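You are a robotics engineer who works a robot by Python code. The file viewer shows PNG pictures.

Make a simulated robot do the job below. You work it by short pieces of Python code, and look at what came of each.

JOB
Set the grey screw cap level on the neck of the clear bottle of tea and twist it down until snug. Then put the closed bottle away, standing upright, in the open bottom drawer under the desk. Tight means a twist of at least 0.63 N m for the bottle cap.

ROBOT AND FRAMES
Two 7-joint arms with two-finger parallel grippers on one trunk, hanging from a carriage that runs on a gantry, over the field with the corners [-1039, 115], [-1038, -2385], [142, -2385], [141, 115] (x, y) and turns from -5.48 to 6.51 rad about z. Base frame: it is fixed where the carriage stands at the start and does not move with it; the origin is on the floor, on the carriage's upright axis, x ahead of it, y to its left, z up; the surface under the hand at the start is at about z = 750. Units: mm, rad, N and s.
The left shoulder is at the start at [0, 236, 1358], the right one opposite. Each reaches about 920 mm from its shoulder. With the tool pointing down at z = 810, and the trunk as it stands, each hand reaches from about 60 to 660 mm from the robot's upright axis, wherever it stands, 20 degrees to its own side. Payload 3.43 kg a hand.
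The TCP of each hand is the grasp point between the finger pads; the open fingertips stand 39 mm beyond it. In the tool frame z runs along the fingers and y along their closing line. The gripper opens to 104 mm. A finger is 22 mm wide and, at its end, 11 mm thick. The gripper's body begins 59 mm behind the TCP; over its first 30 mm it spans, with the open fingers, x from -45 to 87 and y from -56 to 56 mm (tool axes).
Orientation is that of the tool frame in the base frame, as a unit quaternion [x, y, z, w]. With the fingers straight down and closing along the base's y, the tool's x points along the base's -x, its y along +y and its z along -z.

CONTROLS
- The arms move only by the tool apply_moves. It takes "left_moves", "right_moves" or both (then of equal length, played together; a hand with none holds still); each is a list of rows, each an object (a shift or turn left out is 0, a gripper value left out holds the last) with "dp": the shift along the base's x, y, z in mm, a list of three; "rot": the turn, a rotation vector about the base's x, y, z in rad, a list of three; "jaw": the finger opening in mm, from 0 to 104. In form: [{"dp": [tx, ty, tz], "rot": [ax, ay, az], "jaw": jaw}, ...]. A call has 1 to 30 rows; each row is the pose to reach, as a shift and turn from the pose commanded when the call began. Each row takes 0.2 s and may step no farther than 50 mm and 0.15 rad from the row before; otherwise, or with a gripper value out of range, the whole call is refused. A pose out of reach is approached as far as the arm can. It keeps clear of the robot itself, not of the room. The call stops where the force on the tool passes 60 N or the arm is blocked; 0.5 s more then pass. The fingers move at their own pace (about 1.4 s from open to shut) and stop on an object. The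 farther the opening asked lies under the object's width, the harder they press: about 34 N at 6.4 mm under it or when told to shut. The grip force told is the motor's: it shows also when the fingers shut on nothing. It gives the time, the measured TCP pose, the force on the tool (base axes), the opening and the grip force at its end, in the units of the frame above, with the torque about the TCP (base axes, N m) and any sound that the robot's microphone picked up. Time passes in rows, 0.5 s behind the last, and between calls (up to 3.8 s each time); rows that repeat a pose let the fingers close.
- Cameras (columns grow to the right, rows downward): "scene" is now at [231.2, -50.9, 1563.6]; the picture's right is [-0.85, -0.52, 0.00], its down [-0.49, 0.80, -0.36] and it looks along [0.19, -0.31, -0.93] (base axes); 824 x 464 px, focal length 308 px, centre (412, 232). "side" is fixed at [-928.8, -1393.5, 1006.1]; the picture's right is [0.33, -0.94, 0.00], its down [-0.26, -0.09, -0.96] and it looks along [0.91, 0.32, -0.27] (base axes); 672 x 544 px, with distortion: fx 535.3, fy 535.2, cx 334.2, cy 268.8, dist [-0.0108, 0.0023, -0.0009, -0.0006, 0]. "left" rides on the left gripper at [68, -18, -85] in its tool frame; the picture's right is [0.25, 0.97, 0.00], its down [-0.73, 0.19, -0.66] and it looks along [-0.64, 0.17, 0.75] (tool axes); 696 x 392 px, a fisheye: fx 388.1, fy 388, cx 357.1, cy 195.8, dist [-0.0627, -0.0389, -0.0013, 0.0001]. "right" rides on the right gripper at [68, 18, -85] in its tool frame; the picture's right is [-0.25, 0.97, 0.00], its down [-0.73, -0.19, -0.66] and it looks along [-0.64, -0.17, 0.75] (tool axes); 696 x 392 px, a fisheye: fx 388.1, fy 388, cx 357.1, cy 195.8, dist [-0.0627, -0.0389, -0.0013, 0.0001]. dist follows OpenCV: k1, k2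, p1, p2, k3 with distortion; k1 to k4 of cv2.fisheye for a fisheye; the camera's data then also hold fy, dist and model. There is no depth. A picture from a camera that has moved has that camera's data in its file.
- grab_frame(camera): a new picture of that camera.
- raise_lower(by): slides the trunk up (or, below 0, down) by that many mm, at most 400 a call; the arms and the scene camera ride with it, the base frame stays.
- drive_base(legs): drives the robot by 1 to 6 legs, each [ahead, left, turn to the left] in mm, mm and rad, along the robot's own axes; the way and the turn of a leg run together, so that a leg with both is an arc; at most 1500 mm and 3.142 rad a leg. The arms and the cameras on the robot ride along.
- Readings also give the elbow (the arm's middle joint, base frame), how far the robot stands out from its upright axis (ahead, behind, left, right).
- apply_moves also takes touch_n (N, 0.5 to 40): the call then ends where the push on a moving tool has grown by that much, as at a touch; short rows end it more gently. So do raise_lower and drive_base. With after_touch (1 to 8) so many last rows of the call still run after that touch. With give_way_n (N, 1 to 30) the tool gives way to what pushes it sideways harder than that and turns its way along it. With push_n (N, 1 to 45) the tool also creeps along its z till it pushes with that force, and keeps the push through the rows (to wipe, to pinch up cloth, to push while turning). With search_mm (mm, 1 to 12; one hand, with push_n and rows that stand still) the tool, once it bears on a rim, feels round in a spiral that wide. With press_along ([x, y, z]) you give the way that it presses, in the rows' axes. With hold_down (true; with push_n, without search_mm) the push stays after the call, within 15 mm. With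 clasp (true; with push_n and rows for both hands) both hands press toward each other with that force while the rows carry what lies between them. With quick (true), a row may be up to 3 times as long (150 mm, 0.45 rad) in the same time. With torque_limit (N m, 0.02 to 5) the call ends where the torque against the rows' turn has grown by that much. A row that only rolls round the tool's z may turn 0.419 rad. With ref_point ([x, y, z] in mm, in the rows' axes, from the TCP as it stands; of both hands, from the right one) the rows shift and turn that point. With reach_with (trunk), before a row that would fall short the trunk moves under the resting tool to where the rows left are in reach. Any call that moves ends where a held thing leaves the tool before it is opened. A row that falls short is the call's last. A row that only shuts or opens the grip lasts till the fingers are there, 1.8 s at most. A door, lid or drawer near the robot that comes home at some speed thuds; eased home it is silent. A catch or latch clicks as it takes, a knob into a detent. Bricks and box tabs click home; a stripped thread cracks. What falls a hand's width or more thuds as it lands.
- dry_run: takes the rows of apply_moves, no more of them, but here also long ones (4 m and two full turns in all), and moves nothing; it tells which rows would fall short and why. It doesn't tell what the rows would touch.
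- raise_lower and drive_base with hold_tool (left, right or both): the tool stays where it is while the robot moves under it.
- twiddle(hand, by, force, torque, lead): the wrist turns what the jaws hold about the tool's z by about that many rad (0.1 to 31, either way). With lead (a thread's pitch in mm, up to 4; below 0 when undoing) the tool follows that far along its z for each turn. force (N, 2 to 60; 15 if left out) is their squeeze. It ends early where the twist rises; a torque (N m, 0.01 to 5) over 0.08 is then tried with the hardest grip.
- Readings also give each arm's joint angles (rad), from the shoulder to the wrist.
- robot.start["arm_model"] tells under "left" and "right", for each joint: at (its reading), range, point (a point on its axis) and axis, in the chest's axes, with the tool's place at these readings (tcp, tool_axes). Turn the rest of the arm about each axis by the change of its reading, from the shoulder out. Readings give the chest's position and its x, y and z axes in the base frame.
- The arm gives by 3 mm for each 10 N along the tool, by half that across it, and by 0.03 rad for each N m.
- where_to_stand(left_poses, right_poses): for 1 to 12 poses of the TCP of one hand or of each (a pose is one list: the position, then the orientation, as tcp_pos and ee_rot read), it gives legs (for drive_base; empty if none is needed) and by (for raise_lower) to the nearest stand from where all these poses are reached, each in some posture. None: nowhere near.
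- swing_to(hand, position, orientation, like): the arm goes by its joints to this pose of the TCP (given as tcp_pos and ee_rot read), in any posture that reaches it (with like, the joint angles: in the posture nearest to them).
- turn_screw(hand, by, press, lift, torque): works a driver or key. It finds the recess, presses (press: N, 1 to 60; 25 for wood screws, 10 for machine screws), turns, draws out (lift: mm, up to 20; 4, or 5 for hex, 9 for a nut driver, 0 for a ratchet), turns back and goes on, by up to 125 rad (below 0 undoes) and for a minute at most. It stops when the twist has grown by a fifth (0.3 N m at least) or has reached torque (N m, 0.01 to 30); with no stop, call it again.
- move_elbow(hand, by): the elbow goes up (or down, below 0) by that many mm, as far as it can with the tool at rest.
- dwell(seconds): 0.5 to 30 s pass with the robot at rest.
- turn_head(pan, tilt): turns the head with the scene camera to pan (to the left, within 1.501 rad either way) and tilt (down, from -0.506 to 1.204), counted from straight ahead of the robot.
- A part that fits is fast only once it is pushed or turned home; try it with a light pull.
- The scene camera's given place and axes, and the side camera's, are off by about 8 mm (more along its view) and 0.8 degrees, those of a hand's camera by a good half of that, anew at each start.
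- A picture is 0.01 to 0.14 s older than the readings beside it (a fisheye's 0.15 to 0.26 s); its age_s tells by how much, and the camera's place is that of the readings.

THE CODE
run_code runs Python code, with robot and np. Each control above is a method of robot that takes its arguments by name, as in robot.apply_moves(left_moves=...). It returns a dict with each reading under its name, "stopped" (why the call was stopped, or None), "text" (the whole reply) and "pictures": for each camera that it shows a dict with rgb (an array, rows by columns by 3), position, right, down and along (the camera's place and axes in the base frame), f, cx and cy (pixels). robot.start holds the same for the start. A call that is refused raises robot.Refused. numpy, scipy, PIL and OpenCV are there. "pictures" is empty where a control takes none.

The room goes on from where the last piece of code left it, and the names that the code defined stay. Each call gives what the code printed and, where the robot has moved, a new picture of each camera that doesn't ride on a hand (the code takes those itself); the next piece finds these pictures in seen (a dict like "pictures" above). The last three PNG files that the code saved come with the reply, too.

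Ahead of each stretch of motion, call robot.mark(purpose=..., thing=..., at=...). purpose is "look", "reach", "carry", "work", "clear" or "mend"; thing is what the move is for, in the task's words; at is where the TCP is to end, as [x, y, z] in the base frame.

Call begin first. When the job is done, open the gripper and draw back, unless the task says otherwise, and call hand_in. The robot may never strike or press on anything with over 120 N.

Request:
begin()

```text
The code runs in /workdir/runs/start0.
t: 0.0
left_tcp_pos: [473.3, -44.8, 1173.3]
left_ee_rot: [0.0, 1.0, 0.0, -0.001]
left_contact_force: [-0.2, 0.0, 0.0]
left_ft_torque: [0.01, -0.04, 0.02]
left_width: 104.1
left_grasp_force: 0.1
left_joint angles: [-0.536, 0.253, 1.342, 0.464, 1.847, 2.861, 2.382]
left_elbow: [171.5, 131.9, 1243.5]
right_tcp_pos: [403.1, -515.0, 1144.9]
right_ee_rot: [0.0, 1.0, 0.0, -0.001]
right_contact_force: [0.6, 0.1, 0.8]
right_ft_torque: [-0.02, 0.0, 0.04]
right_width: 103.8
right_grasp_force: 0.0
right_joint angles: [0.606, -0.154, 1.599, 0.614, 1.847, 2.861, 1.241]
right_elbow: [114.4, -313.3, 1211.8]
trunk travel left (down, up): [-372.0, 268.0]
robot x, y, heading: [-1.1, -0.6, 0.003]
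stands out: [537.0, 99.0, 333.0, 581.0]
chest position: [-0.2, 0.8, 1357.4]
chest axes: [[1.0, 0.0, 0.0], [0.0, 1.0, 0.0], [0.0, 0.0, 1.0]]
head pan, tilt: [-1.021, 1.201]
at 0 s; pictures: scene, side
```

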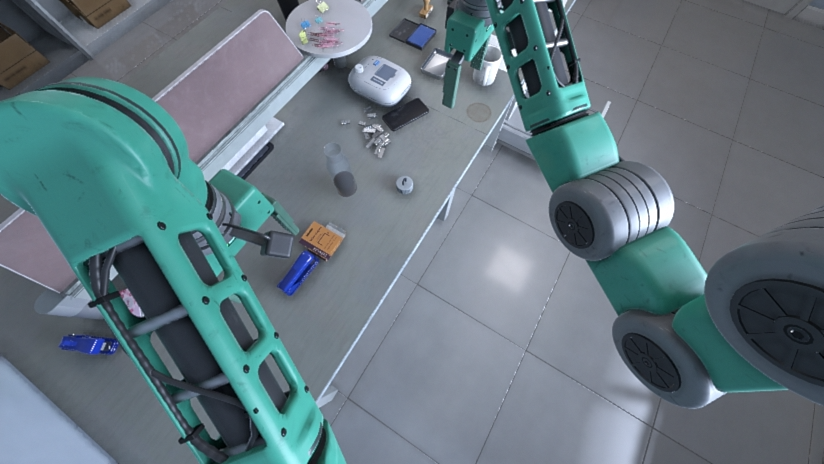

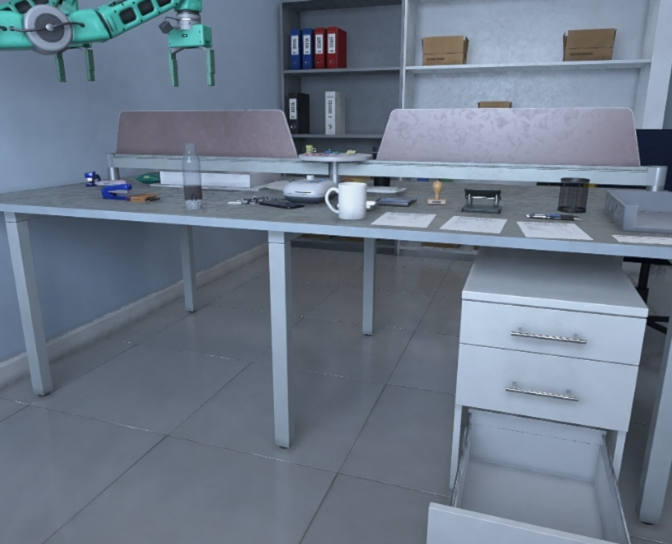

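```python
import numpy as np, cv2, json
from PIL import Image
S=robot.start
print(S.keys())
for k,v in S['pictures'].items():
    print(k,{a:b for a,b in v.items() if a!='rgb'})
print(json.dumps(S['arm_model'],default=lambda o:np.array(o).tolist()))
def crop(p,box,s,name):
    im=Image.fromarray(np.array(p['rgb']).astype(np.uint8)).crop(box)
    im=im.resize((int(im.width*s),int(im.height*s)),Image.BICUBIC); im.save(name)
crop(S['pictures']['scene'],(290,110,450,230),7,'a.png')
crop(S['pictures']['side'],(140,130,320,230),6,'b.png')
crop(S['pictures']['side'],(400,240,672,544),3,'c.png')
```

```text
dict_keys(['stopped', 'text', 't', 'left_tcp_pos', 'left_ee_rot', 'left_contact_force', 'left_ft_torque', 'left_width', 'left_grasp_force', 'left_joint angles', 'left_elbow', 'right_tcp_pos', 'right_ee_rot', 'right_contact_force', 'right_ft_torque', 'right_width', 'right_grasp_force', 'right_joint angles', 'right_elbow', 'trunk travel left (down, up)', 'robot x, y, heading', 'stands out', 'chest position', 'chest axes', 'head pan, tilt', 'pictures', 'arm_model'])
scene {'position': array([ 231.2,  -50.9, 1563.6]), 'right': array([-0.853 , -0.5219,  0.    ]), 'down': array([-0.4865,  0.795 , -0.3624]), 'along': array([ 0.1891, -0.3091, -0.932 ]), 'f': 307.8, 'cx': 412.0, 'cy': 232.0, 'age_s': 0.019}
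right {'position': array([ 336.3, -497.6, 1230.2]), 'right': array([0.2538, 0.9672, 0.002 ]), 'down': array([ 0.7288, -0.1926,  0.6571]), 'along': array([ 0.6361, -0.1654, -0.7537]), 'f': 388.1, 'cx': 357.1, 'cy': 195.8, 'fy': 388.0, 'dist': array([-0.0627, -0.0389, -0.0013,  0.0001]), 'model': 'fisheye', 'age_s': 0.226}
left {'position': array([ 408.2,  -62.1, 1259.1]), 'right': array([-0.2523,  0.9676,  0.0014]), 'down': array([0.7295, 0.1893, 0.6572]), 'along': array([ 0.6357,  0.1669, -0.7536]), 'f': 388.1, 'cx': 357.1, 'cy': 195.8, 'fy': 388.0, 'dist': array([-0.0627, -0.0389, -0.0013,  0.0001]), 'model': 'fisheye', 'age_s': 0.18}
side {'position': array([ -928.8, -1393.5,  1006.1]), 'right': array([ 0.3274, -0.9449,  0.    ]), 'down': array([-0.2563, -0.0888, -0.9625]), 'along': array([ 0.9095,  0.3152, -0.2712]), 'f': 535.3, 'cx': 334.2, 'cy': 268.8, 'fy': 535.2, 'dist': array([-0.0108,  0.0023, -0.0009, -0.0006,  0.    ]), 'model': 'radial', 'age_s': 0.039}
{"left": {"at": [-0.53547, 0.2536, 1.34303, 0.46373, 1.84726, 2.8599, 2.38255], "range": [[-1.8675, 1.8675], [-1.15192, 2.16421], [-0.45379, 1.65806], [0.03491, 2.56563], [-2.86234, 2.86234], [-2.86234, 2.86234], [-3.00197, 3.00197]], "point": [[0.0, 235.9, 102.8], [0.0, 235.9, 0.0], [34.9, 215.2, -156.5], [173.1, 133.2, -114.8], [279.7, 70.0, -91.2], [474.1, -45.3, 29.2], [474.1, -45.4, -40.8]], "axis": [[0.0, 0.0, 1.0], [-0.5102, -0.8601, 0.0], [-0.5102, -0.8601, 0.0], [-0.5102, -0.8601, 0.0], [-0.759, 0.4502, -0.4703], [-0.596, 0.6283, 0.4999], [-0.0001, 0.0003, 1.0]], "slides": [false, false, false, false, false, false, false], "tcp": [474.1, -45.4, -185.3], "tool_axes": [[-1.0, 0.0, -0.0001], [0.0, 1.0, -0.0003], [0.0001, -0.0003, -1.0]]}, "right": {"at": [0.60615, -0.15289, 1.59942, 0.61453, 1.84726, 2.8599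, 1.24075], "range": [[-1.8675, 1.8675], [-1.15192, 2.16421], [-0.45379, 1.65806], [0.03491, 2.56563], [-2.86234, 2.86234], [-2.86234, 2.86234], [-3.00197, 3.00197]], "point": [[0.0, -235.9, 102.8], [0.0, -235.9, 0.0], [-20.2, -221.9, -159.8], [115.4, -316.0, -142.6], [217.3, -386.6, -119.0], [403.0, -515.3, 1.6], [403.1, -515.3, -68.4]], "axis": [[0.0, 0.0, -1.0], [-0.5698, -0.8218, 0.0], [-0.5698, -0.8218, 0.0], [-0.5698, -0.8218, 0.0], [0.725, -0.5027, 0.4708], [0.8196, -0.2807, -0.4995], [0.0008, -0.0002, -1.0]], "slides": [false, false, false, false, false, false, false], "tcp": [403.2, -515.4, -212.9], "tool_axes": [[-1.0, -0.0001, -0.0008], [-0.0001, 1.0, -0.0002], [0.0008, -0.0002, -1.0]]}}
at 0 s; pictures: a.png, b.png, c.png
```

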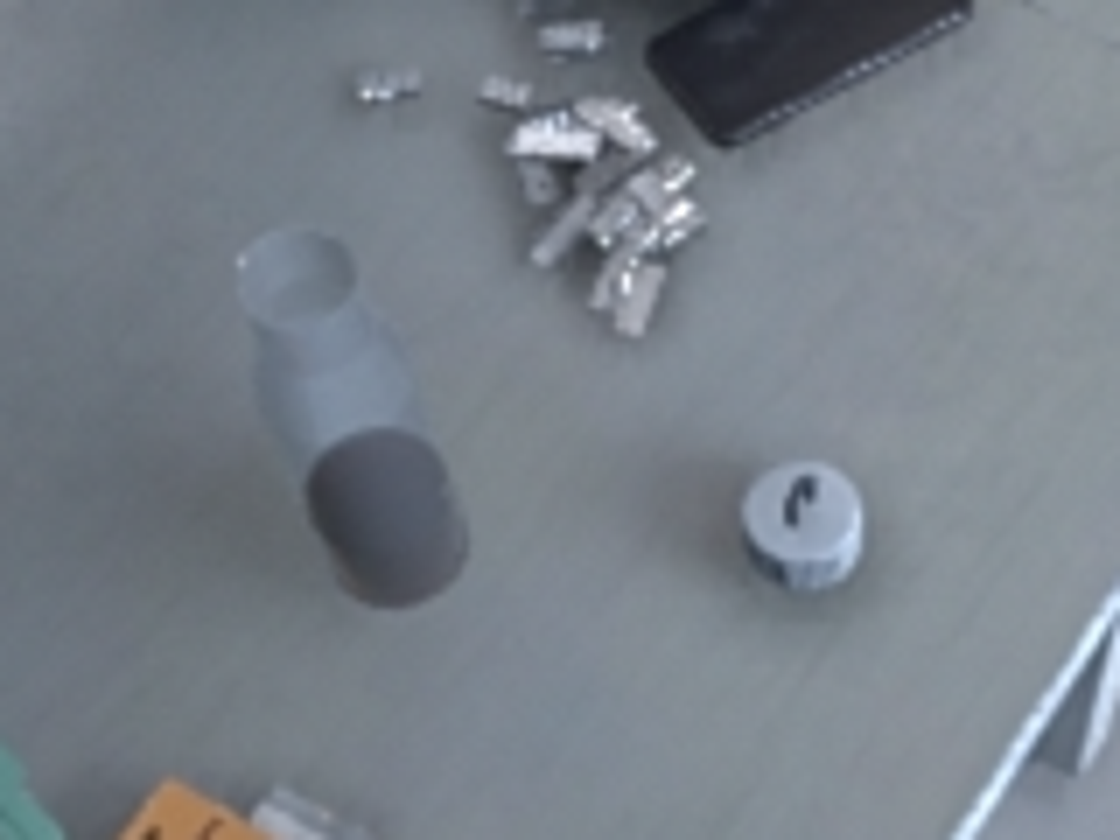

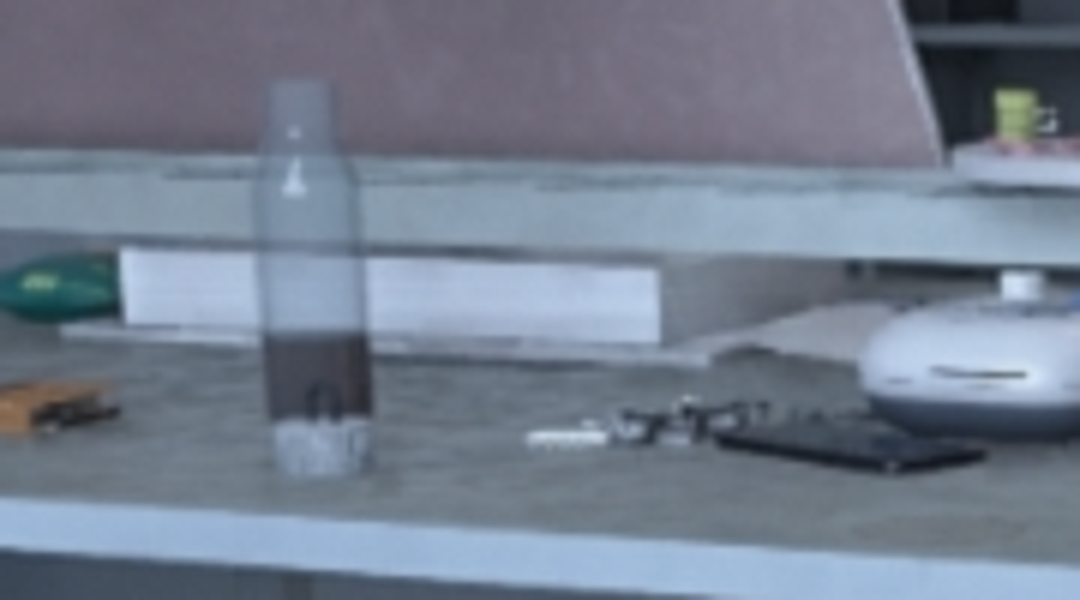

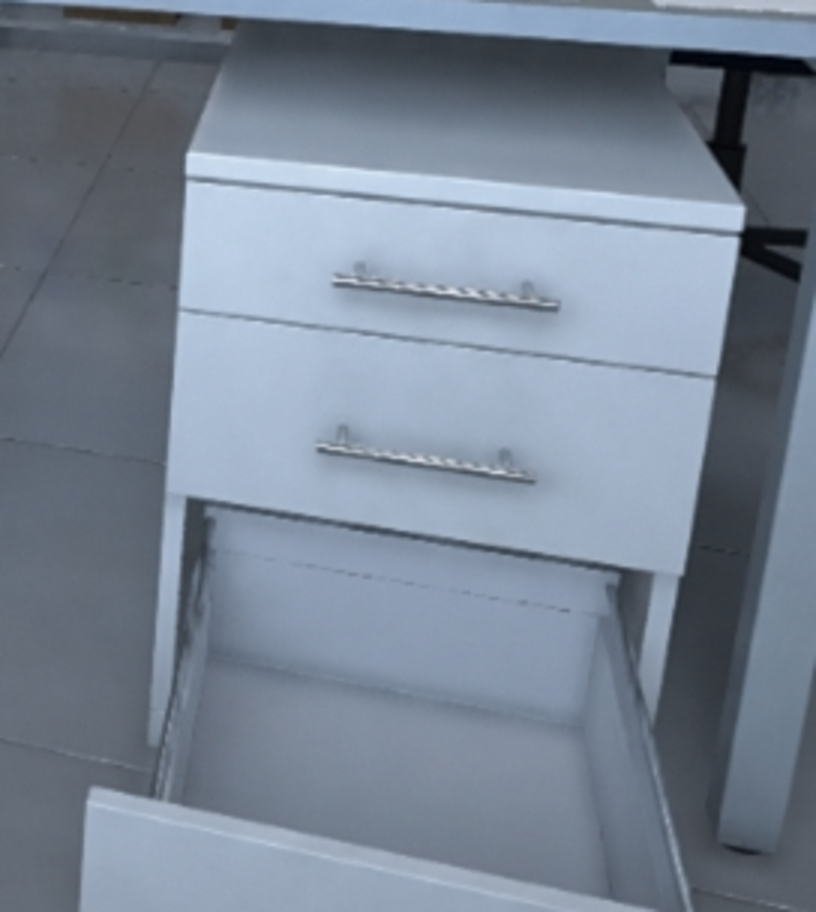

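```python
from scipy.spatial.transform import Rotation as R
from scipy.optimize import least_squares
def Kmat(p): return np.array([[p['f'],0,p['cx']],[0,p.get('fy',p['f']),p['cy']],[0,0,1.]])
def ray(p,u,v):
    K=Kmat(p); pt=np.array([[[u,v]]],float)
    if p.get('model')=='fisheye': x,y=cv2.fisheye.undistortPoints(pt,K,np.array(p['dist'],float)).ravel()
    elif 'dist' in p: x,y=cv2.undistortPoints(pt,K,np.array(p['dist'],float)).ravel()
    else: x,y=(u-p['cx'])/p['f'],(v-p['cy'])/p['f']
    d=np.array(p['right'])*x+np.array(p['down'])*y+np.array(p['along'])
    return np.array(p['position'],float),d/np.linalg.norm(d)
def proj(p,P):
    P=np.atleast_2d(np.array(P,float))-np.array(p['position'])
    C=P@np.array([p['right'],p['down'],p['along']]).T
    K=Kmat(p)
    if p.get('model')=='fisheye': return cv2.fisheye.projectPoints(C[None],np.zeros(3),np.zeros(3),K,np.array(p['dist'],float))[0].reshape(-1,2)
    return cv2.projectPoints(C,np.zeros(3),np.zeros(3),K,np.array(p.get('dist',np.zeros(5)),float))[0].reshape(-1,2)
def onz(p,u,v,z):
    o,d=ray(p,u,v); return o+d*(z-o[2])/d[2]
def onx(p,u,v,x):
    o,d=ray(p,u,v); return o+d*(x-o[0])/d[0]
def tri(*obs):
    A=np.zeros((3,3));b=np.zeros(3);rs=[ray(*o) for o in obs]
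    for o,d in rs:
        M=np.eye(3)-np.outer(d,d);A+=M;b+=M@o
    P=np.linalg.solve(A,b)
    return P,[float(np.linalg.norm(np.cross(P-o,d))) for o,d in rs]
np.set_printoptions(precision=1,suppress=True)
sc=S['pictures']['scene'];sd=S['pictures']['side']
print('neck',tri((sc,290+297/7-.5,110+278/7-.5),(sd,140+301/6-.5,130+80/6-.5)))
print('captop',tri((sc,290+803/7-.5,110+513/7-.5),(sd,140+322/6-.5,130+421/6-.5)))
print('cap top 775',onz(sc,290+803/7-.5,110+513/7-.5,775))
print('bottle base',onz(sc,290+403/7-.5,110+547/7-.5,750))
print('edge',onz(sc,455,187,750),onz(sc,330,380,750),onz(sc,513,98,750))
print('edge side',onz(sd,0,204,750),onz(sd,300,222,750),onz(sd,670,249,750))
print('floor',onz(sd,450,488,0),onz(sd,283,447,0),onz(sd,650,523,0),onz(sd,42,395,0))
for k in ('left','right'):
    crop(S['pictures'][k],(0,0,696,392),1.6,k+'.png')
```

```text
neck (array([ 641.2, -343. ,  928.4]), [2.845586690744301, 2.8455866907442866])
captop (array([ 494.8, -437.6,  762.5]), [1.0775643899838523, 1.0775643899837906])
cap top 775 [ 491.5 -432.6  775. ]
bottle base [ 637.3 -340.9  750. ]
edge [ 361.8 -512.1  750. ] [365.4 105.2 750. ] [ 358.4 -919.4  750. ]
edge side [289.2 125.7 750. ] [ 318.5 -868.7  750. ] [  293.6 -1694.7   750. ]
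floor [  391.7 -1282.6     0. ] [ 417.5 -754.8    0. ] [  419.9 -1790.8     0. ] [420.5 241.9   0. ]
at 0 s; pictures: left.png, right.png
```

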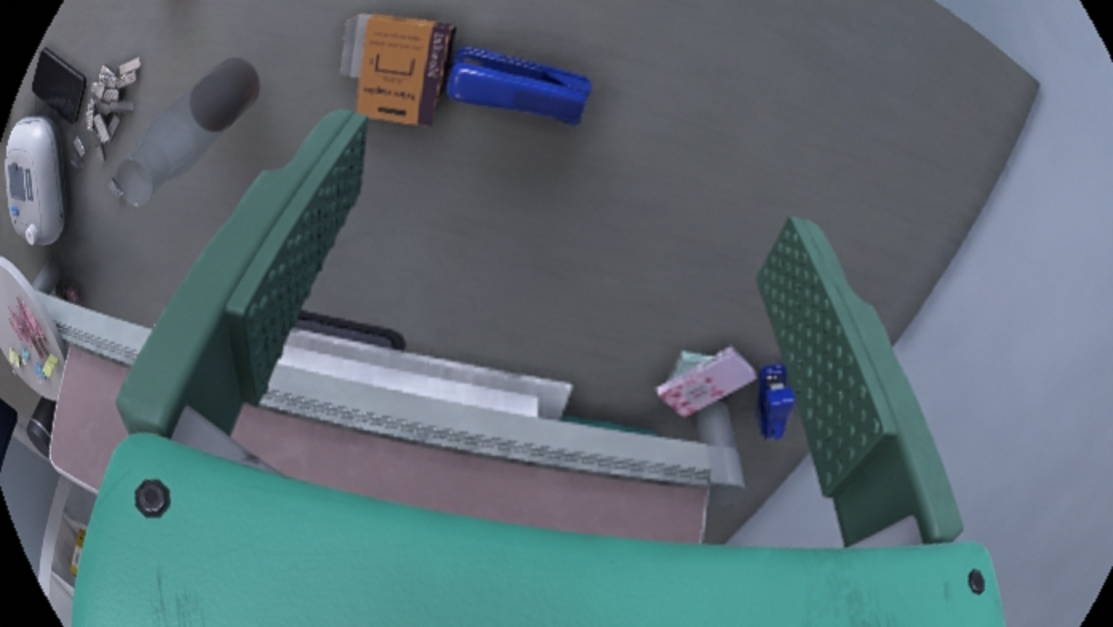

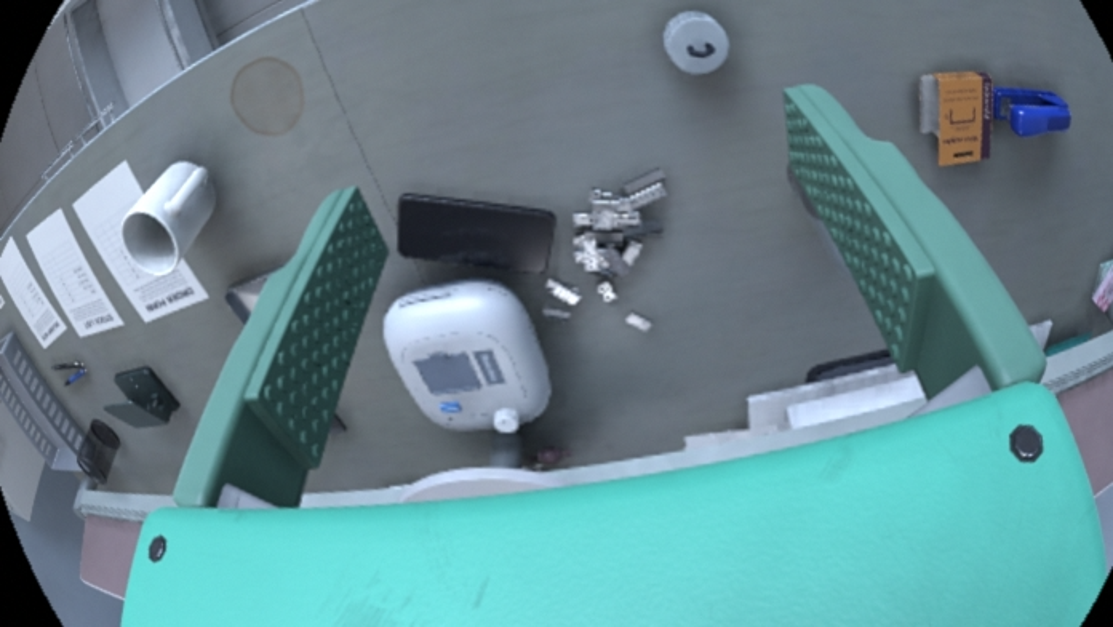

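```python
crop(sc,(180,150,330,290),6,'a.png')
crop(sd,(0,0,240,110),5,'b.png')
crop(S['pictures']['right'],(400,0,480,60),12,'c.png')
AM=S['arm_model']
def fk(h,q,chest=(0,0,1358.),yaw=0):
    m=AM[h];Rm=np.eye(3);t=np.zeros(3);pts=[]
    for i in range(7):
        p=np.array(m['point'][i]);a=np.array(m['axis'][i]);a=a/np.linalg.norm(a)
        pts.append(Rm@p+t)
        Ri=R.from_rotvec(a*(q[i]-m['at'][i])).as_matrix()
        t=Rm@(p-Ri@p)+t;Rm=Rm@Ri
    Y=R.from_rotvec([0,0,yaw]).as_matrix()
    return Y@(Rm@np.array(m['tcp'])+t)+chest, Y@Rm@np.array(m['tool_axes']).T, np.array(pts)@Y.T+chest
def ik(h,P,Rt,q0,chest,yaw=0):
    rg=np.array(AM[h]['range'])
    def f(q):
        p,r,_=fk(h,q,chest,yaw)
        return np.r_[(p-P),300*R.from_matrix(r@Rt.T).as_rotvec(),1.0*(q-q0)]
    s=least_squares(f,np.clip(q0,rg[:,0]+1e-4,rg[:,1]-1e-4),bounds=(rg[:,0],rg[:,1]))
    return s.x,np.linalg.norm(s.fun[:6])
Rdown=np.diag([-1.,1,-1])
def Rz(a): return R.from_rotvec([0,0,a]).as_matrix()
def Rside(az,tilt): return Rz(az)@R.from_rotvec([0,-(np.pi/2-tilt),0]).as_matrix()@Rdown
def follow(h,q,P1,R1,chest,n=12,yaw=0):
    P0,R0,_=fk(h,q,chest,yaw);rv=R.from_matrix(R1@R0.T).as_rotvec();em=0
    for s in np.linspace(0,1,n+1)[1:]:
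        q,e=ik(h,P0+(P1-P0)*s,R.from_rotvec(rv*s).as_matrix()@R0,q,chest,yaw);em=max(em,e)
    return q,em
np.set_printoptions(precision=2,suppress=True)
for ch in ([40,-400,1358.],[80,-400,1358.],[80,-400,1280.]):
  ch=np.array(ch);print(ch)
  for az in (50,65,80):
    Rr=Rside(np.radians(az),np.radians(18))
    q,e=follow('right',np.array(S['right_joint angles']),np.array([639,-342,840.])-12*Rr[:,2],Rr,ch)
    print(' R',az,q,round(e,1),fk('right',q,ch)[2][[3,5]].tolist().__repr__()[:0],fk('right',q,ch)[2][3],fk('right',q,ch)[2][5])
  q,e=follow('left',np.array(S['left_joint angles']),np.array([492,-435,795.]),Rz(.5)@Rdown,ch);print(' Lcap',q,e)
  q,e=follow('left',q,np.array([639,-342,960.]),Rz(.7)@Rdown,ch);print(' Lneck',q,e)
```

```text
[  40. -400. 1358.]
 R 50 [-0.53  0.28 -0.23  1.36  2.86  0.31  3.  ] 130.9  [ 117.97 -590.35 1043.07] [ 433.54 -405.6   945.52]
 R 65 [-0.56  0.42 -0.45  1.37  2.86  0.19  3.  ] 190.0  [ 123.67 -583.45 1047.8 ] [ 426.6  -393.2   924.27]
 R 80 [-0.58  0.5  -0.45  1.18  2.86  0.    3.  ] 252.9  [ 141.97 -569.14 1056.14] [ 427.26 -382.06  892.33]
 Lcap [-0.44  0.48 -0.23  1.43  2.33  2.34  3.  ] 118.10919126652345
 Lneck [-0.27  0.81 -0.23  1.29  2.13  2.53  3.  ] 60.659768608113
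[  80. -400. 1358.]
 R 50 [-0.56  0.16 -0.23  1.5   2.86  0.34  3.  ] 123.4  [ 125.52 -607.36 1034.81] [ 436.99 -411.44  946.35]
 R 65 [-0.6   0.18 -0.23  1.44  2.86  0.24  3.  ] 182.0  [ 127.05 -603.86 1035.36] [ 426.48 -399.35  927.  ]
 R 80 [-0.59 -0.23  1.22  0.03  2.86 -0.18  3.  ] 237.4  [ 178.82 -570.33 1142.58] [ 429.83 -403.5   913.7 ]
 Lcap [-0.49  0.39 -0.23  1.54  2.24  2.44  3.  ] 115.26187691831507
 Lneck [-0.29  0.71 -0.23  1.43  2.07  2.61  3.  ] 43.20477120040146
[  80. -400. 1280.]
 R 50 [-0.57  0.13 -0.23  1.71  2.86  0.49  3.  ] 116.6  [ 114.53 -613.8   954.95] [ 432.25 -409.58  930.91]
 R 65 [-0.61  0.24 -0.45  1.78  2.86  0.41  3.  ] 182.1  [ 112.3  -613.23  956.86] [ 419.9  -396.47  916.56]
 R 80 [-0.34  0.49 -0.23  1.73  2.86  2.06  1.53] 242.9  [ 226.65 -584.79  991.52] [ 565.27 -466.57 1112.3 ]
 Lcap [-0.54  0.41 -0.23  1.67  2.05  2.64  3.  ] 68.828083143173
 Lneck [-0.31  0.75 -0.18  1.44  1.99  2.7   3.  ] 0.0006438801139671495
at 0 s; pictures: a.png, b.png, c.png
```

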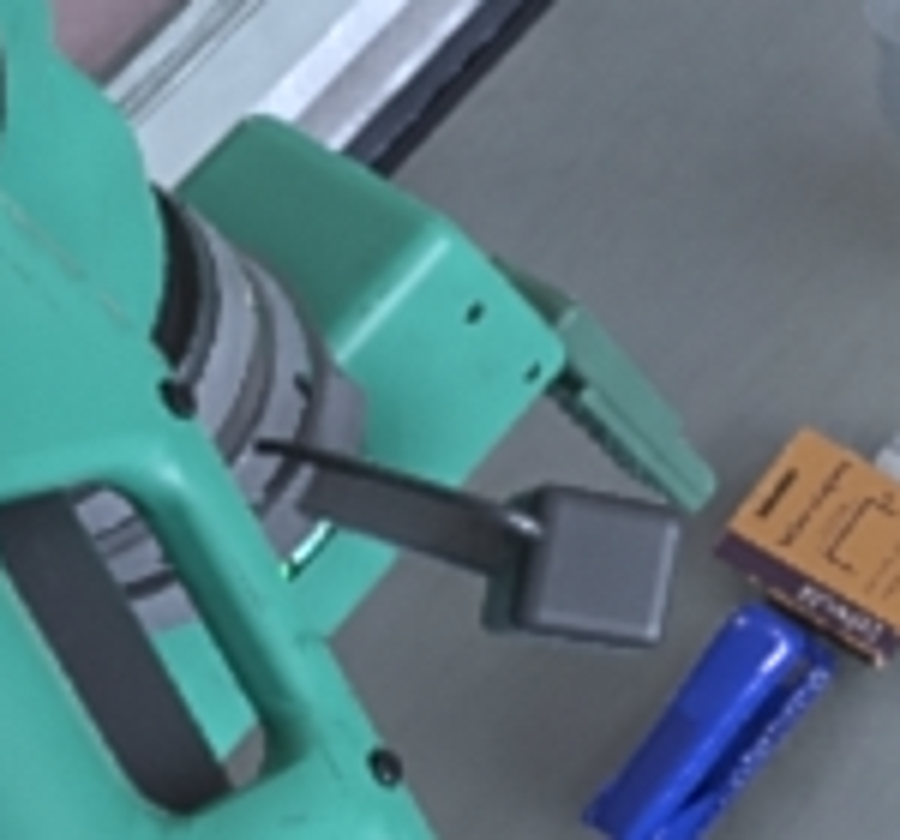

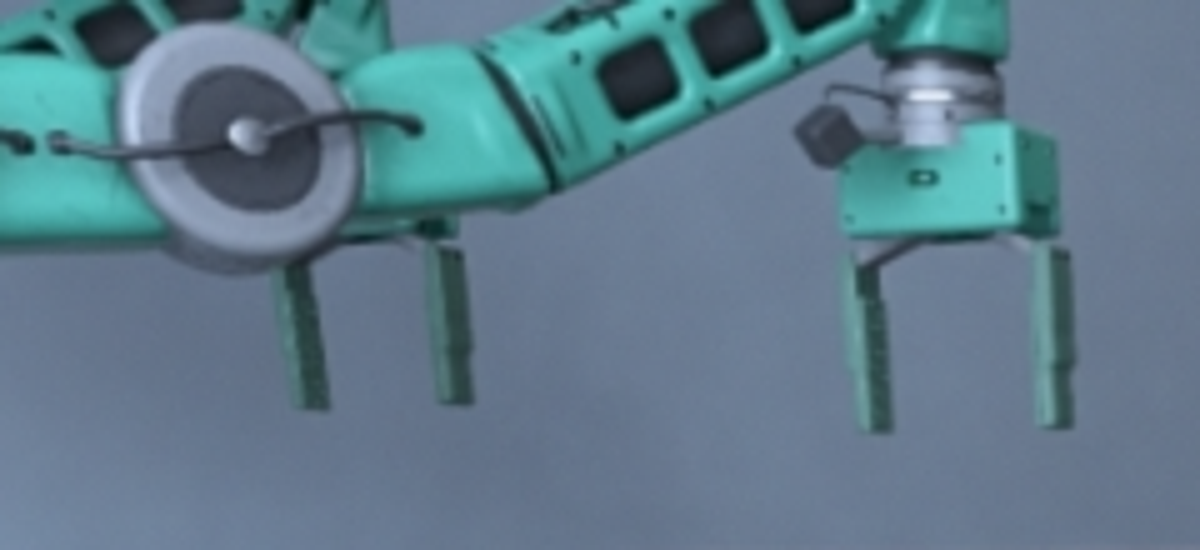

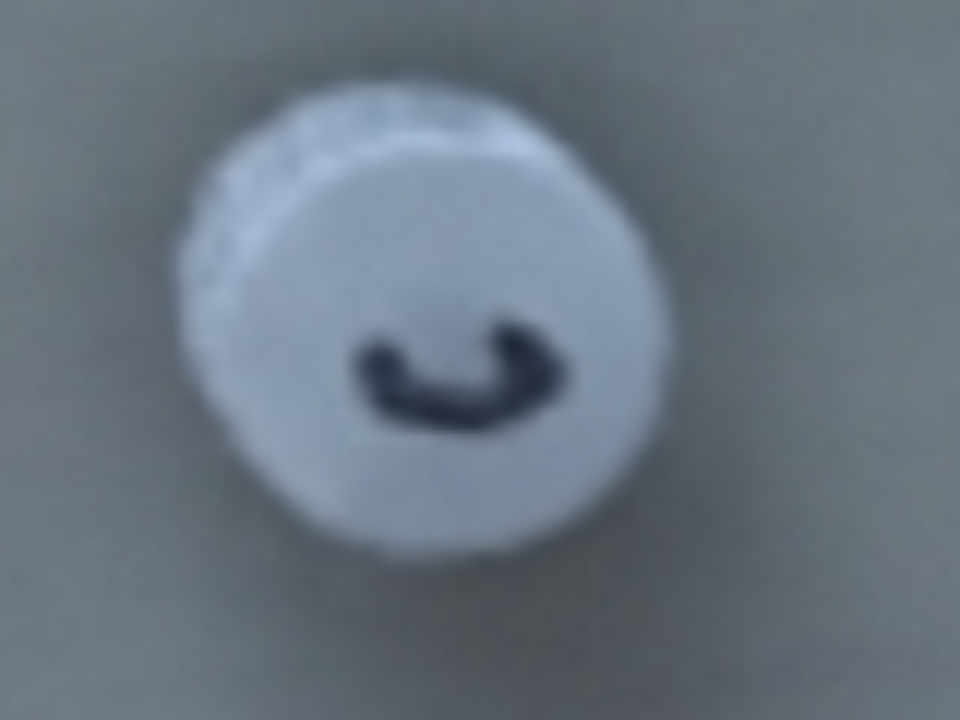

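```python
rng=np.random.default_rng(0)
def allik(h,P,Rt,ch,yaw=0,n=25):
    rg=np.array(AM[h]['range']);out=[]
    for i in range(n):
        q,e=ik(h,P,Rt,rng.uniform(rg[:,0],rg[:,1]),ch,yaw)
        if e<1: out.append(q)
    return np.array(out)
def summ(o):
    if len(o)==0: print('   none');return
    for s in (1,-1):
        m=o[o[:,5]*s>0]
        if len(m): print('   ',len(m),m.min(0),m.max(0))
for ch in ([60,-400,1358.],):
  ch=np.array(ch);print(ch)
  for az in (30,60,85):
   for flip in (0,1):
    Rr=Rside(np.radians(az),np.radians(18))@Rz(np.pi*flip)
    print(' R',az,'cam up' if flip else 'cam down');summ(allik('right',np.array([639,-342,840.])-12*Rr[:,2],Rr,ch,n=16))
  for a in (0,-.5):
    print('Lcap',a);summ(allik('left',np.array([492,-435,810.]),Rz(a)@Rdown,ch,n=16))
    print('Lneck',a);summ(allik('left',np.array([639,-342,975.]),Rz(a)@Rdown,ch,n=16))
```

```text
[  60. -400. 1358.]
 R 30 cam down
    2 [-0.44 -0.11 -0.15  0.71 -2.29  0.1   1.09] [-0.44  0.2   0.62  1.26 -1.16  0.11  2.21]
    3 [-0.44 -0.16 -0.    0.46  0.95 -0.15 -2.5 ] [-0.44  0.13  0.85  1.18  2.54 -0.11 -0.92]
 R 30 cam up
    5 [-0.44 -0.17 -0.27  0.03 -2.3   0.1  -2.93] [-0.44  0.26  1.12  1.32 -0.39  0.29 -0.92]
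    6 [-0.44 -0.11 -0.01  0.72  0.95 -0.11  1.17] [-0.44  0.14  0.61  1.19  1.99 -0.09  2.22]
 R 60 cam down
    3 [-0.22  0.15 -0.45  0.03 -1.94  0.9   0.86] [-0.22  0.55  0.81  1.16 -1.7   0.91  1.19]
    6 [-0.22  0.15 -0.12  0.08  1.67 -0.91 -1.79] [-0.22  0.37  0.79  1.01  1.9  -0.9  -1.46]
 R 60 cam up
    7 [-0.22  0.15 -0.25  0.03 -1.95  0.9  -2.29] [-0.22  0.44  0.81  1.07 -1.7   0.91 -1.94]
    5 [-0.22  0.13 -0.27  0.03  1.67 -0.91  1.33] [-0.22  0.45  0.81  1.09  1.92 -0.9   1.69]
 R 85 cam down
   none
 R 85 cam up
   none
Lcap 0
    6 [-0.56 -0.   -0.33  0.66  0.53 -1.92  1.09] [-0.56  0.47  0.79  1.44  0.62 -1.74  1.18]
Lneck 0
    2 [-0.3   0.41 -0.35  0.56  2.29  2.11  2.59] [-0.3   0.85  0.73  1.33  2.42  2.32  2.72]
    5 [-0.3   0.39  0.31  0.15  0.62 -2.26  0.92] [-0.3   0.54  1.03  0.94  0.81 -1.92  1.11]
Lcap -0.5
    2 [-0.56  0.17 -0.26  1.07  2.52  1.87  2.58] [-0.56  0.43  0.31  1.4   2.54  1.92  2.6 ]
    3 [-0.56  0.21 -0.45  1.13  0.61 -1.92  0.67] [-0.56  0.54  0.21  1.49  0.62 -1.89  0.68]
Lneck -0.5
    2 [-0.3   0.6  -0.19  1.04  2.29  2.29  2.08] [-0.3   0.77  0.17  1.26  2.31  2.32  2.11]
    8 [-0.3   0.42  0.31  0.03  0.6  -2.26  0.39] [-0.3   0.54  1.08  0.94  0.81 -1.87  0.61]
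at 0 s; pictures: none, as the robot has not moved
```

```python
robot.mark(purpose="reach",thing="grey screw cap",at=[492,-435,812])
r=robot.drive_base(legs=[[70,-400,0]])
print(r['text'])
P1={k:robot.grab_frame(camera=k)['pictures'][k] for k in ('left','right','scene')}
for k in ('left','right'): crop(P1[k],(0,0,696,392),1.6,k+'.png')
```

```text
t: 2.8
left_tcp_pos: [546.2, -445.4, 1173.1]
left_ee_rot: [-0.004, 1.0, 0.0, 0.0]
left_contact_force: [-0.4, 0.1, -0.5]
left_ft_torque: [-0.01, -0.01, 0.01]
left_width: 104.1
left_grasp_force: 0.1
left_joint angles: [-0.536, 0.253, 1.344, 0.464, 1.847, 2.861, 2.382]
left_elbow: [247.8, -269.0, 1241.2]
right_tcp_pos: [479.0, -915.3, 1145.6]
right_ee_rot: [-0.003, 1.0, 0.0, 0.001]
right_contact_force: [0.8, 0.0, 0.0]
right_ft_torque: [0.01, -0.01, -0.02]
right_width: 103.8
right_grasp_force: 0.1
right_joint angles: [0.606, -0.154, 1.599, 0.614, 1.847, 2.861, 1.241]
right_elbow: [191.5, -717.3, 1216.2]
trunk travel left (down, up): [-372.0, 268.0]
robot x, y, heading: [76.4, -402.3, 0.007]
stands out: [537.0, 99.0, 333.0, 582.0]
chest position: [72.1, -403.5, 1358.0]
chest axes: [[1.0, 0.0071, 0.0], [-0.0071, 1.0, -0.0002], [0.0, 0.0002, 1.0]]
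head pan, tilt: [-1.021, 1.201]
at 3 s; pictures: scene, side, left.png, right.png
```

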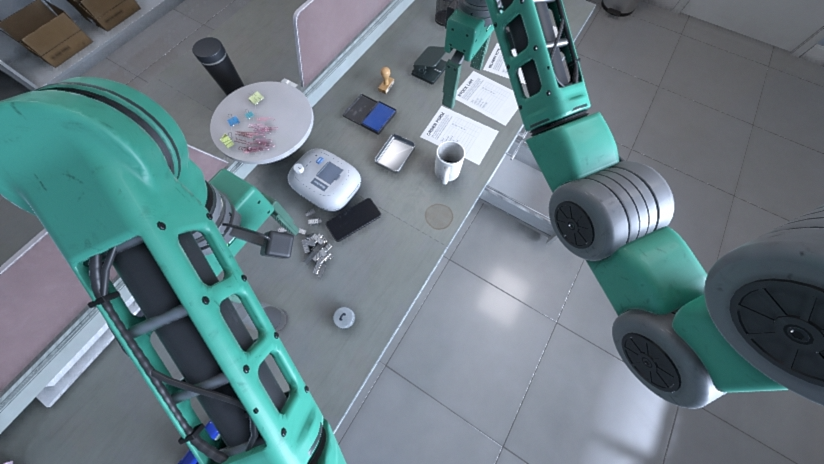

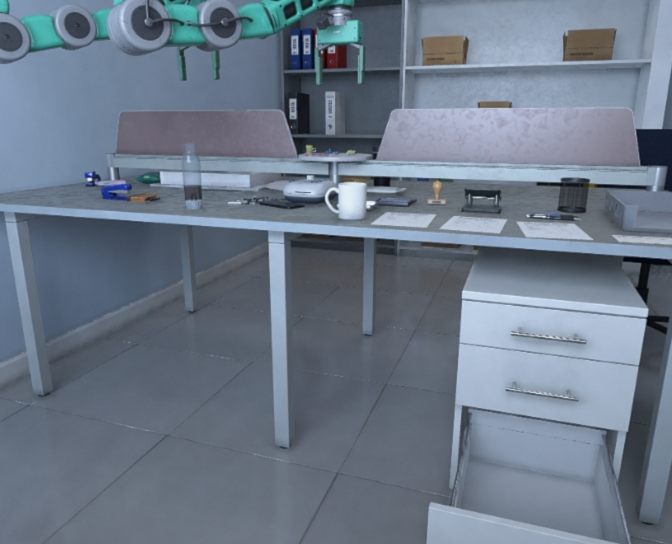

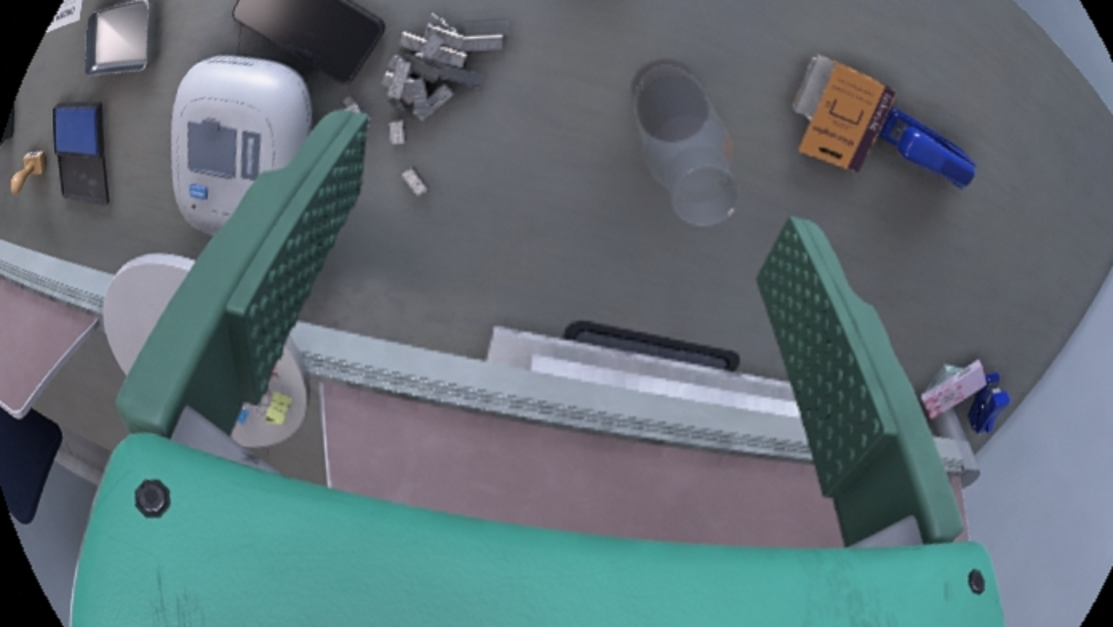

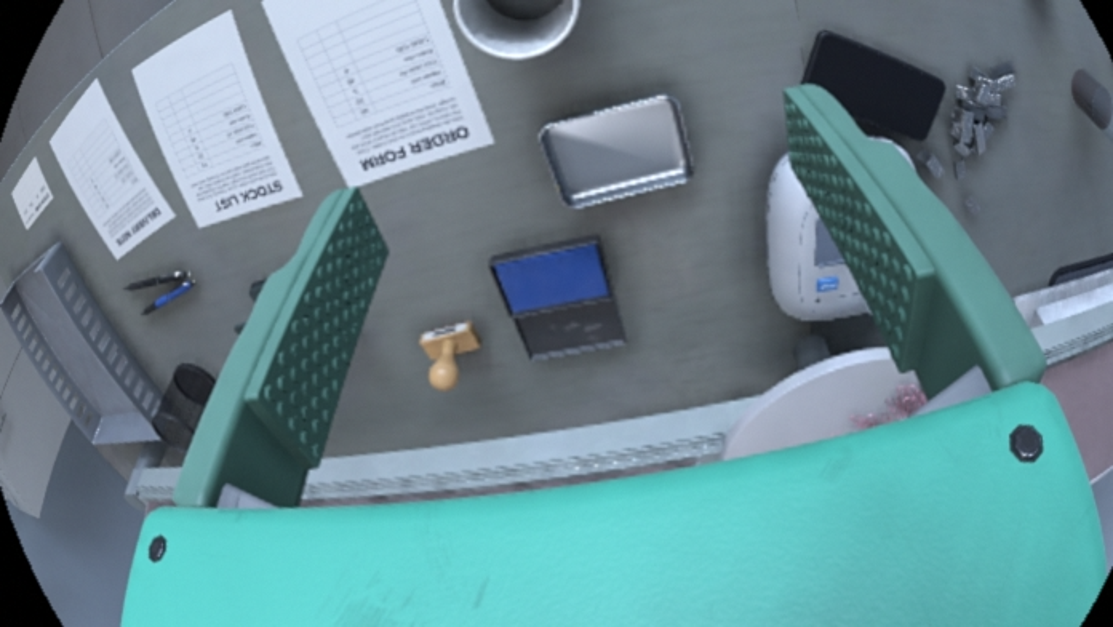

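```python
P0=S['pictures']
def c16(u,v): return (u/1.6-.5,v/1.6-.5)
print('neck L',tri((P0['left'],*c16(134,183)),(P1['left'],*c16(704,195))))
print('cap',tri((sc,290+803/7-.5,110+513/7-.5),(P0['right'],400+452/12-.5,348/12-.5),(P1['scene'],343,316.5)))
print('cap R',onz(P0['right'],400+452/12-.5,348/12-.5,775), np.linalg.norm(onz(P0['right'],400+235/12-.5,348/12-.5,775)-onz(P0['right'],400+670/12-.5,348/12-.5,775)))
print('staple',tri((P0['right'],*c16(638,322)),(P1['left'],*c16(414,181)),(P0['left'],*c16(117,189))))
last=r
def pose(h,rr=None):
    rr=rr or last
    return np.array(rr[h+'_tcp_pos'],float),R.from_quat(rr[h+'_ee_rot']).as_matrix()
def ease(n):
    s=np.arange(1,n+1)/n
    return 0.5*s+0.5*(3*s**2-2*s**3)
def rows_to(h,P,Rt,n,jaw=None,via=None):
    p0,r0=pose(h);rv=R.from_matrix(Rt@r0.T).as_rotvec();out=[];P=np.array(P,float)
    for s in ease(n):
        p=p0+(P-p0)*s if via is None else (1-s)**2*p0+2*s*(1-s)*np.array(via)+s*s*P
        d={'dp':(p-p0).tolist(),'rot':(rv*s).tolist()}
        if jaw is not None:d['jaw']=jaw
        out.append(d)
    return out
Rc=Rz(-0.45)@Rdown
rowsL=rows_to('left',[492,-435,812],Rc,12,jaw=72)
print(robot.dry_run(left_moves=rowsL)['text'])
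```

```text
neck L (array([ 639.36, -337.66,  934.79]), [0.6985120399190229, 0.698512039918958])
cap (array([ 490.59, -433.15,  771.44]), [2.0841336438309352, 5.093977122368122, 3.4792666008151096])
cap R [ 484.17 -434.82  775.  ] 45.59192375019163
staple (array([ 792.4 , -541.45,  732.94]), [5.413665422288768, 3.8794395029797055, 2.457817360538215])
every row is in reach
at 3 s; pictures: scene, side
```

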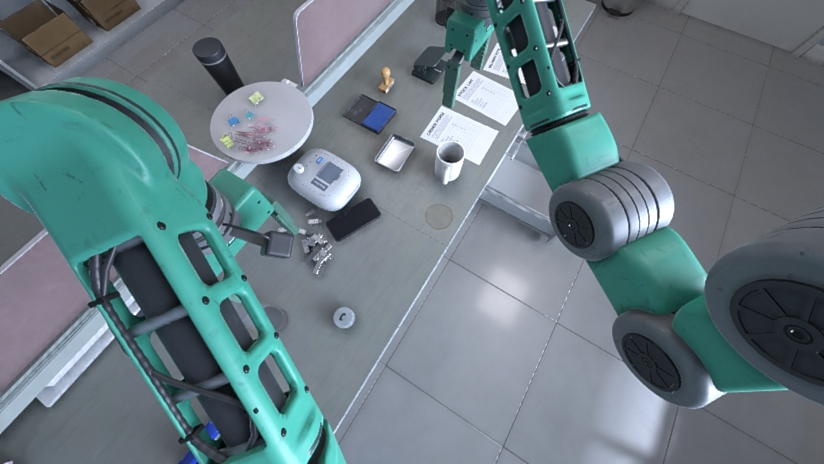

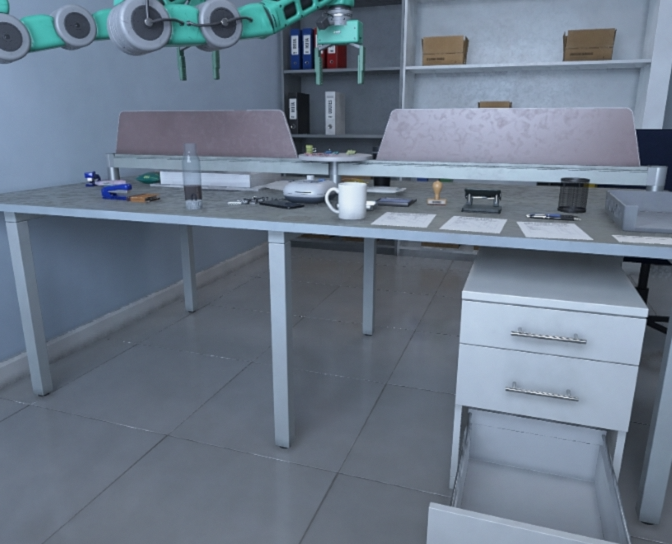

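```python
Rc=Rz(-0.4)@Rdown
last=robot.apply_moves(left_moves=rows_to('left',[490,-434,868],Rc,10,jaw=66))
print(last['text'])
L2=last
P2={k:robot.grab_frame(camera=k)['pictures'][k] for k in ('left','scene','side')}
crop(P2['left'],(0,0,696,392),1.6,'left.png')
crop(P2['side'],(140,110,260,230),8,'b.png')
```

```text
t: 5.3
left_tcp_pos: [490.2, -433.7, 864.3]
left_ee_rot: [0.2, 0.98, -0.002, -0.001]
left_contact_force: [-0.4, 0.4, -1.1]
left_ft_torque: [0.02, 0.01, -0.03]
left_width: 66.1
left_grasp_force: 0.1
left_joint angles: [-0.572, -0.077, 0.754, 0.949, 2.489, 1.99, 2.649]
left_elbow: [170.2, -229.5, 1095.4]
right_tcp_pos: [479.0, -915.4, 1145.4]
right_ee_rot: [-0.003, 1.0, 0.0, 0.0]
right_contact_force: [0.2, -0.5, -0.7]
right_ft_torque: [-0.01, -0.03, 0.01]
right_width: 103.8
right_grasp_force: 0.0
right_joint angles: [0.606, -0.154, 1.597, 0.616, 1.848, 2.859, 1.241]
right_elbow: [191.2, -720.9, 1212.2]
left joints allow a turn about the tool's z of: [5.76, -0.349]
trunk travel left (down, up): [-372.0, 268.0]
robot x, y, heading: [76.5, -402.7, 0.007]
stands out: [469.0, 100.0, 334.0, 581.0]
chest position: [72.2, -403.7, 1358.5]
chest axes: [[1.0, 0.0072, 0.0], [-0.0072, 1.0, 0.0001], [0.0, -0.0001, 1.0]]
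head pan, tilt: [-1.021, 1.201]
at 5 s; pictures: scene, side, left.png, b.png
```

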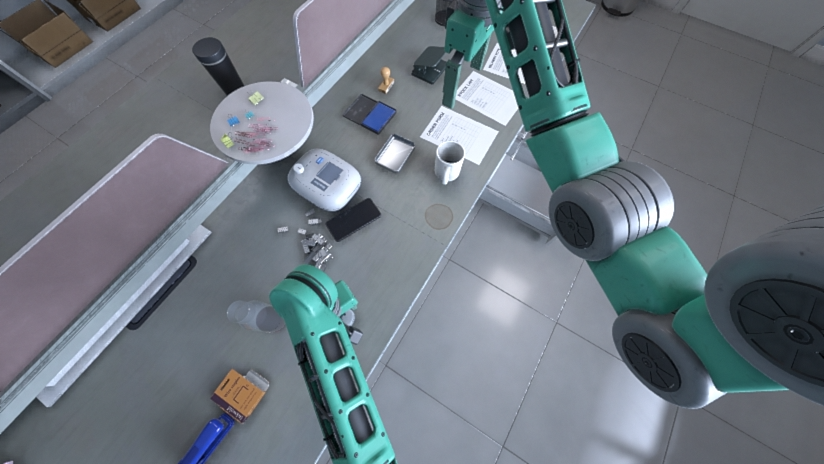

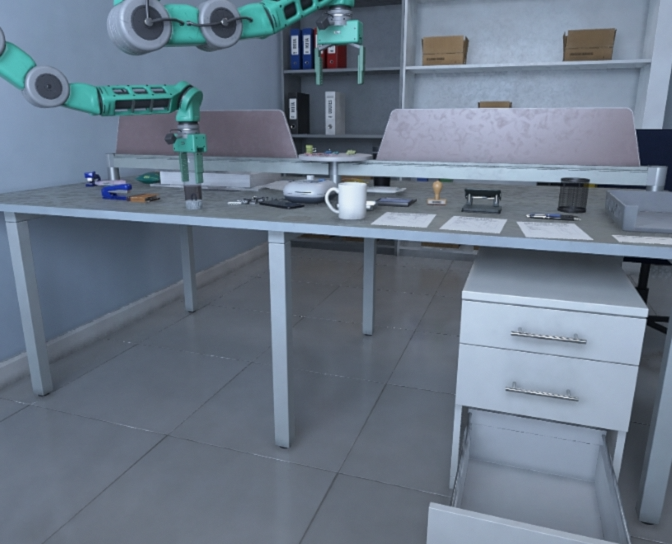

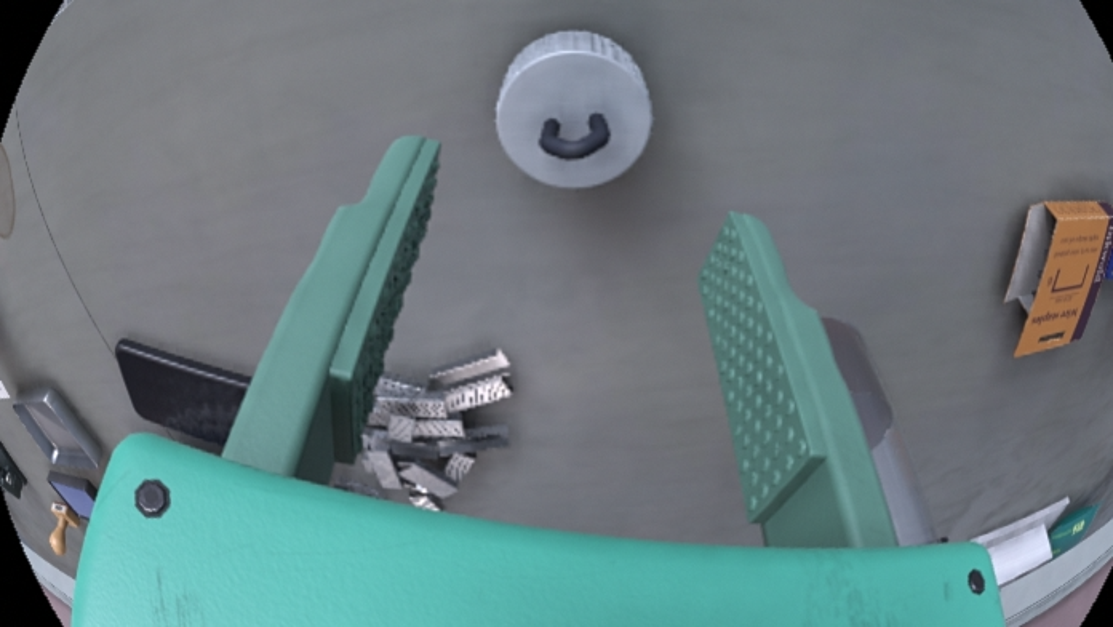

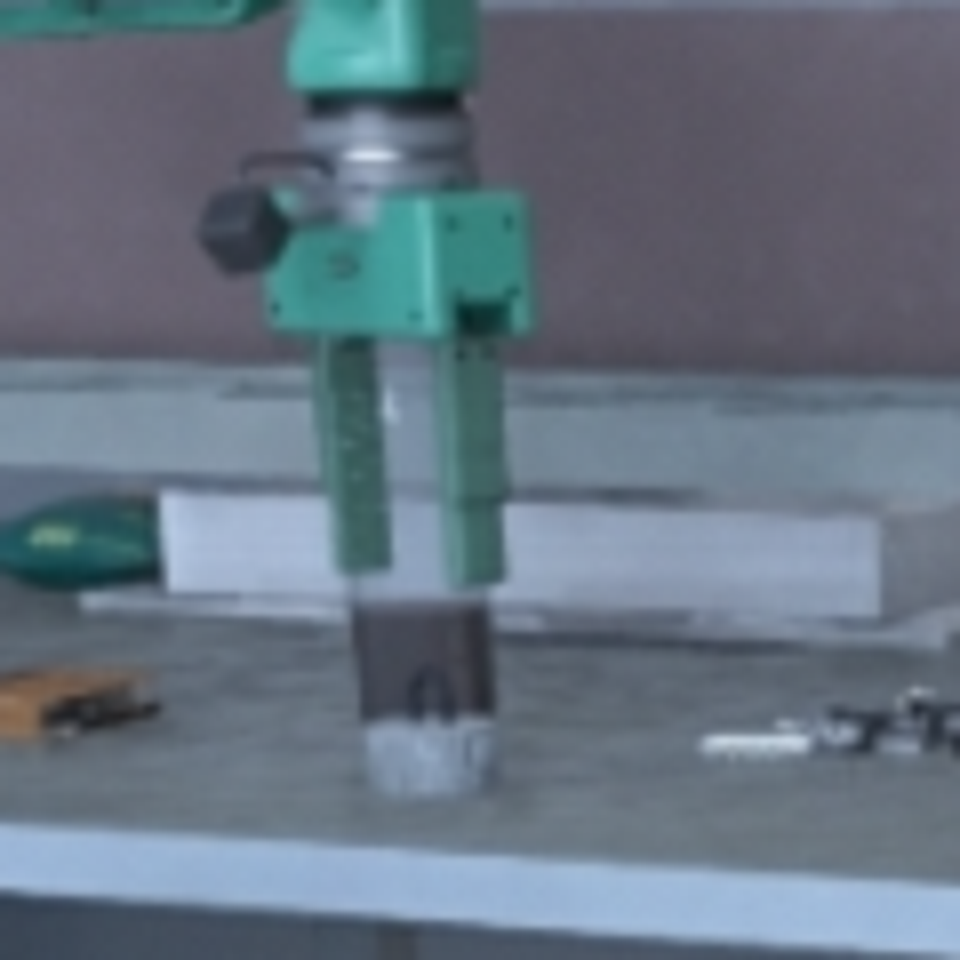

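```python
def tiles(items,name,half=16,s=10,cols=4):
    # items: (pic,u,v); grid ticks each 4 px, pixel-centre coords
    from PIL import ImageDraw
    W=2*half*s;rows=(len(items)+cols-1)//cols
    out=Image.new('RGB',(W*cols,W*rows))
    for i,(p,u,v) in enumerate(items):
        u0,v0=int(round(u))-half,int(round(v))-half
        a=np.array(Image.fromarray(np.array(p['rgb']).astype(np.uint8)).crop((u0,v0,u0+2*half,v0+2*half)).resize((W,W),Image.BICUBIC)).astype(float)
        lo,hi=np.percentile(a,[.5,99.5]);im=Image.fromarray(np.clip((a-lo)/(hi-lo)*255,0,255).astype(np.uint8))
        d=ImageDraw.Draw(im);x,y=(u-u0+.5)*s,(v-v0+.5)*s
        d.ellipse((x-2,y-2,x+2,y+2),fill=(255,0,0));d.text((3,3),f'{i}: {u:.1f},{v:.1f}',fill=(255,255,0));d.rectangle((0,0,W-1,W-1),outline=(0,0,0))
        out.paste(im,((i%cols)*W,(i//cols)*W))
    out.save(name)
f104=[c16(*a) for a in [(790,218),(757,275),(880,436),(826,496),(367,117),(360,195),(243,316),(253,403)]]
f66=[c16(*a) for a in [(730,212),(699,272),(810,458),(752,522),(440,143),(430,215),(350,377),(354,462),(152,497),(977,582)]]
tiles([(P1['left'],*a) for a in f104],'a.png')
tiles([(P2['left'],*a) for a in f66],'b.png')
crop(P2['left'],(295,5,425,130),8,'c.png')
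```

```text
at 5 s; pictures: a.png, b.png, c.png
```

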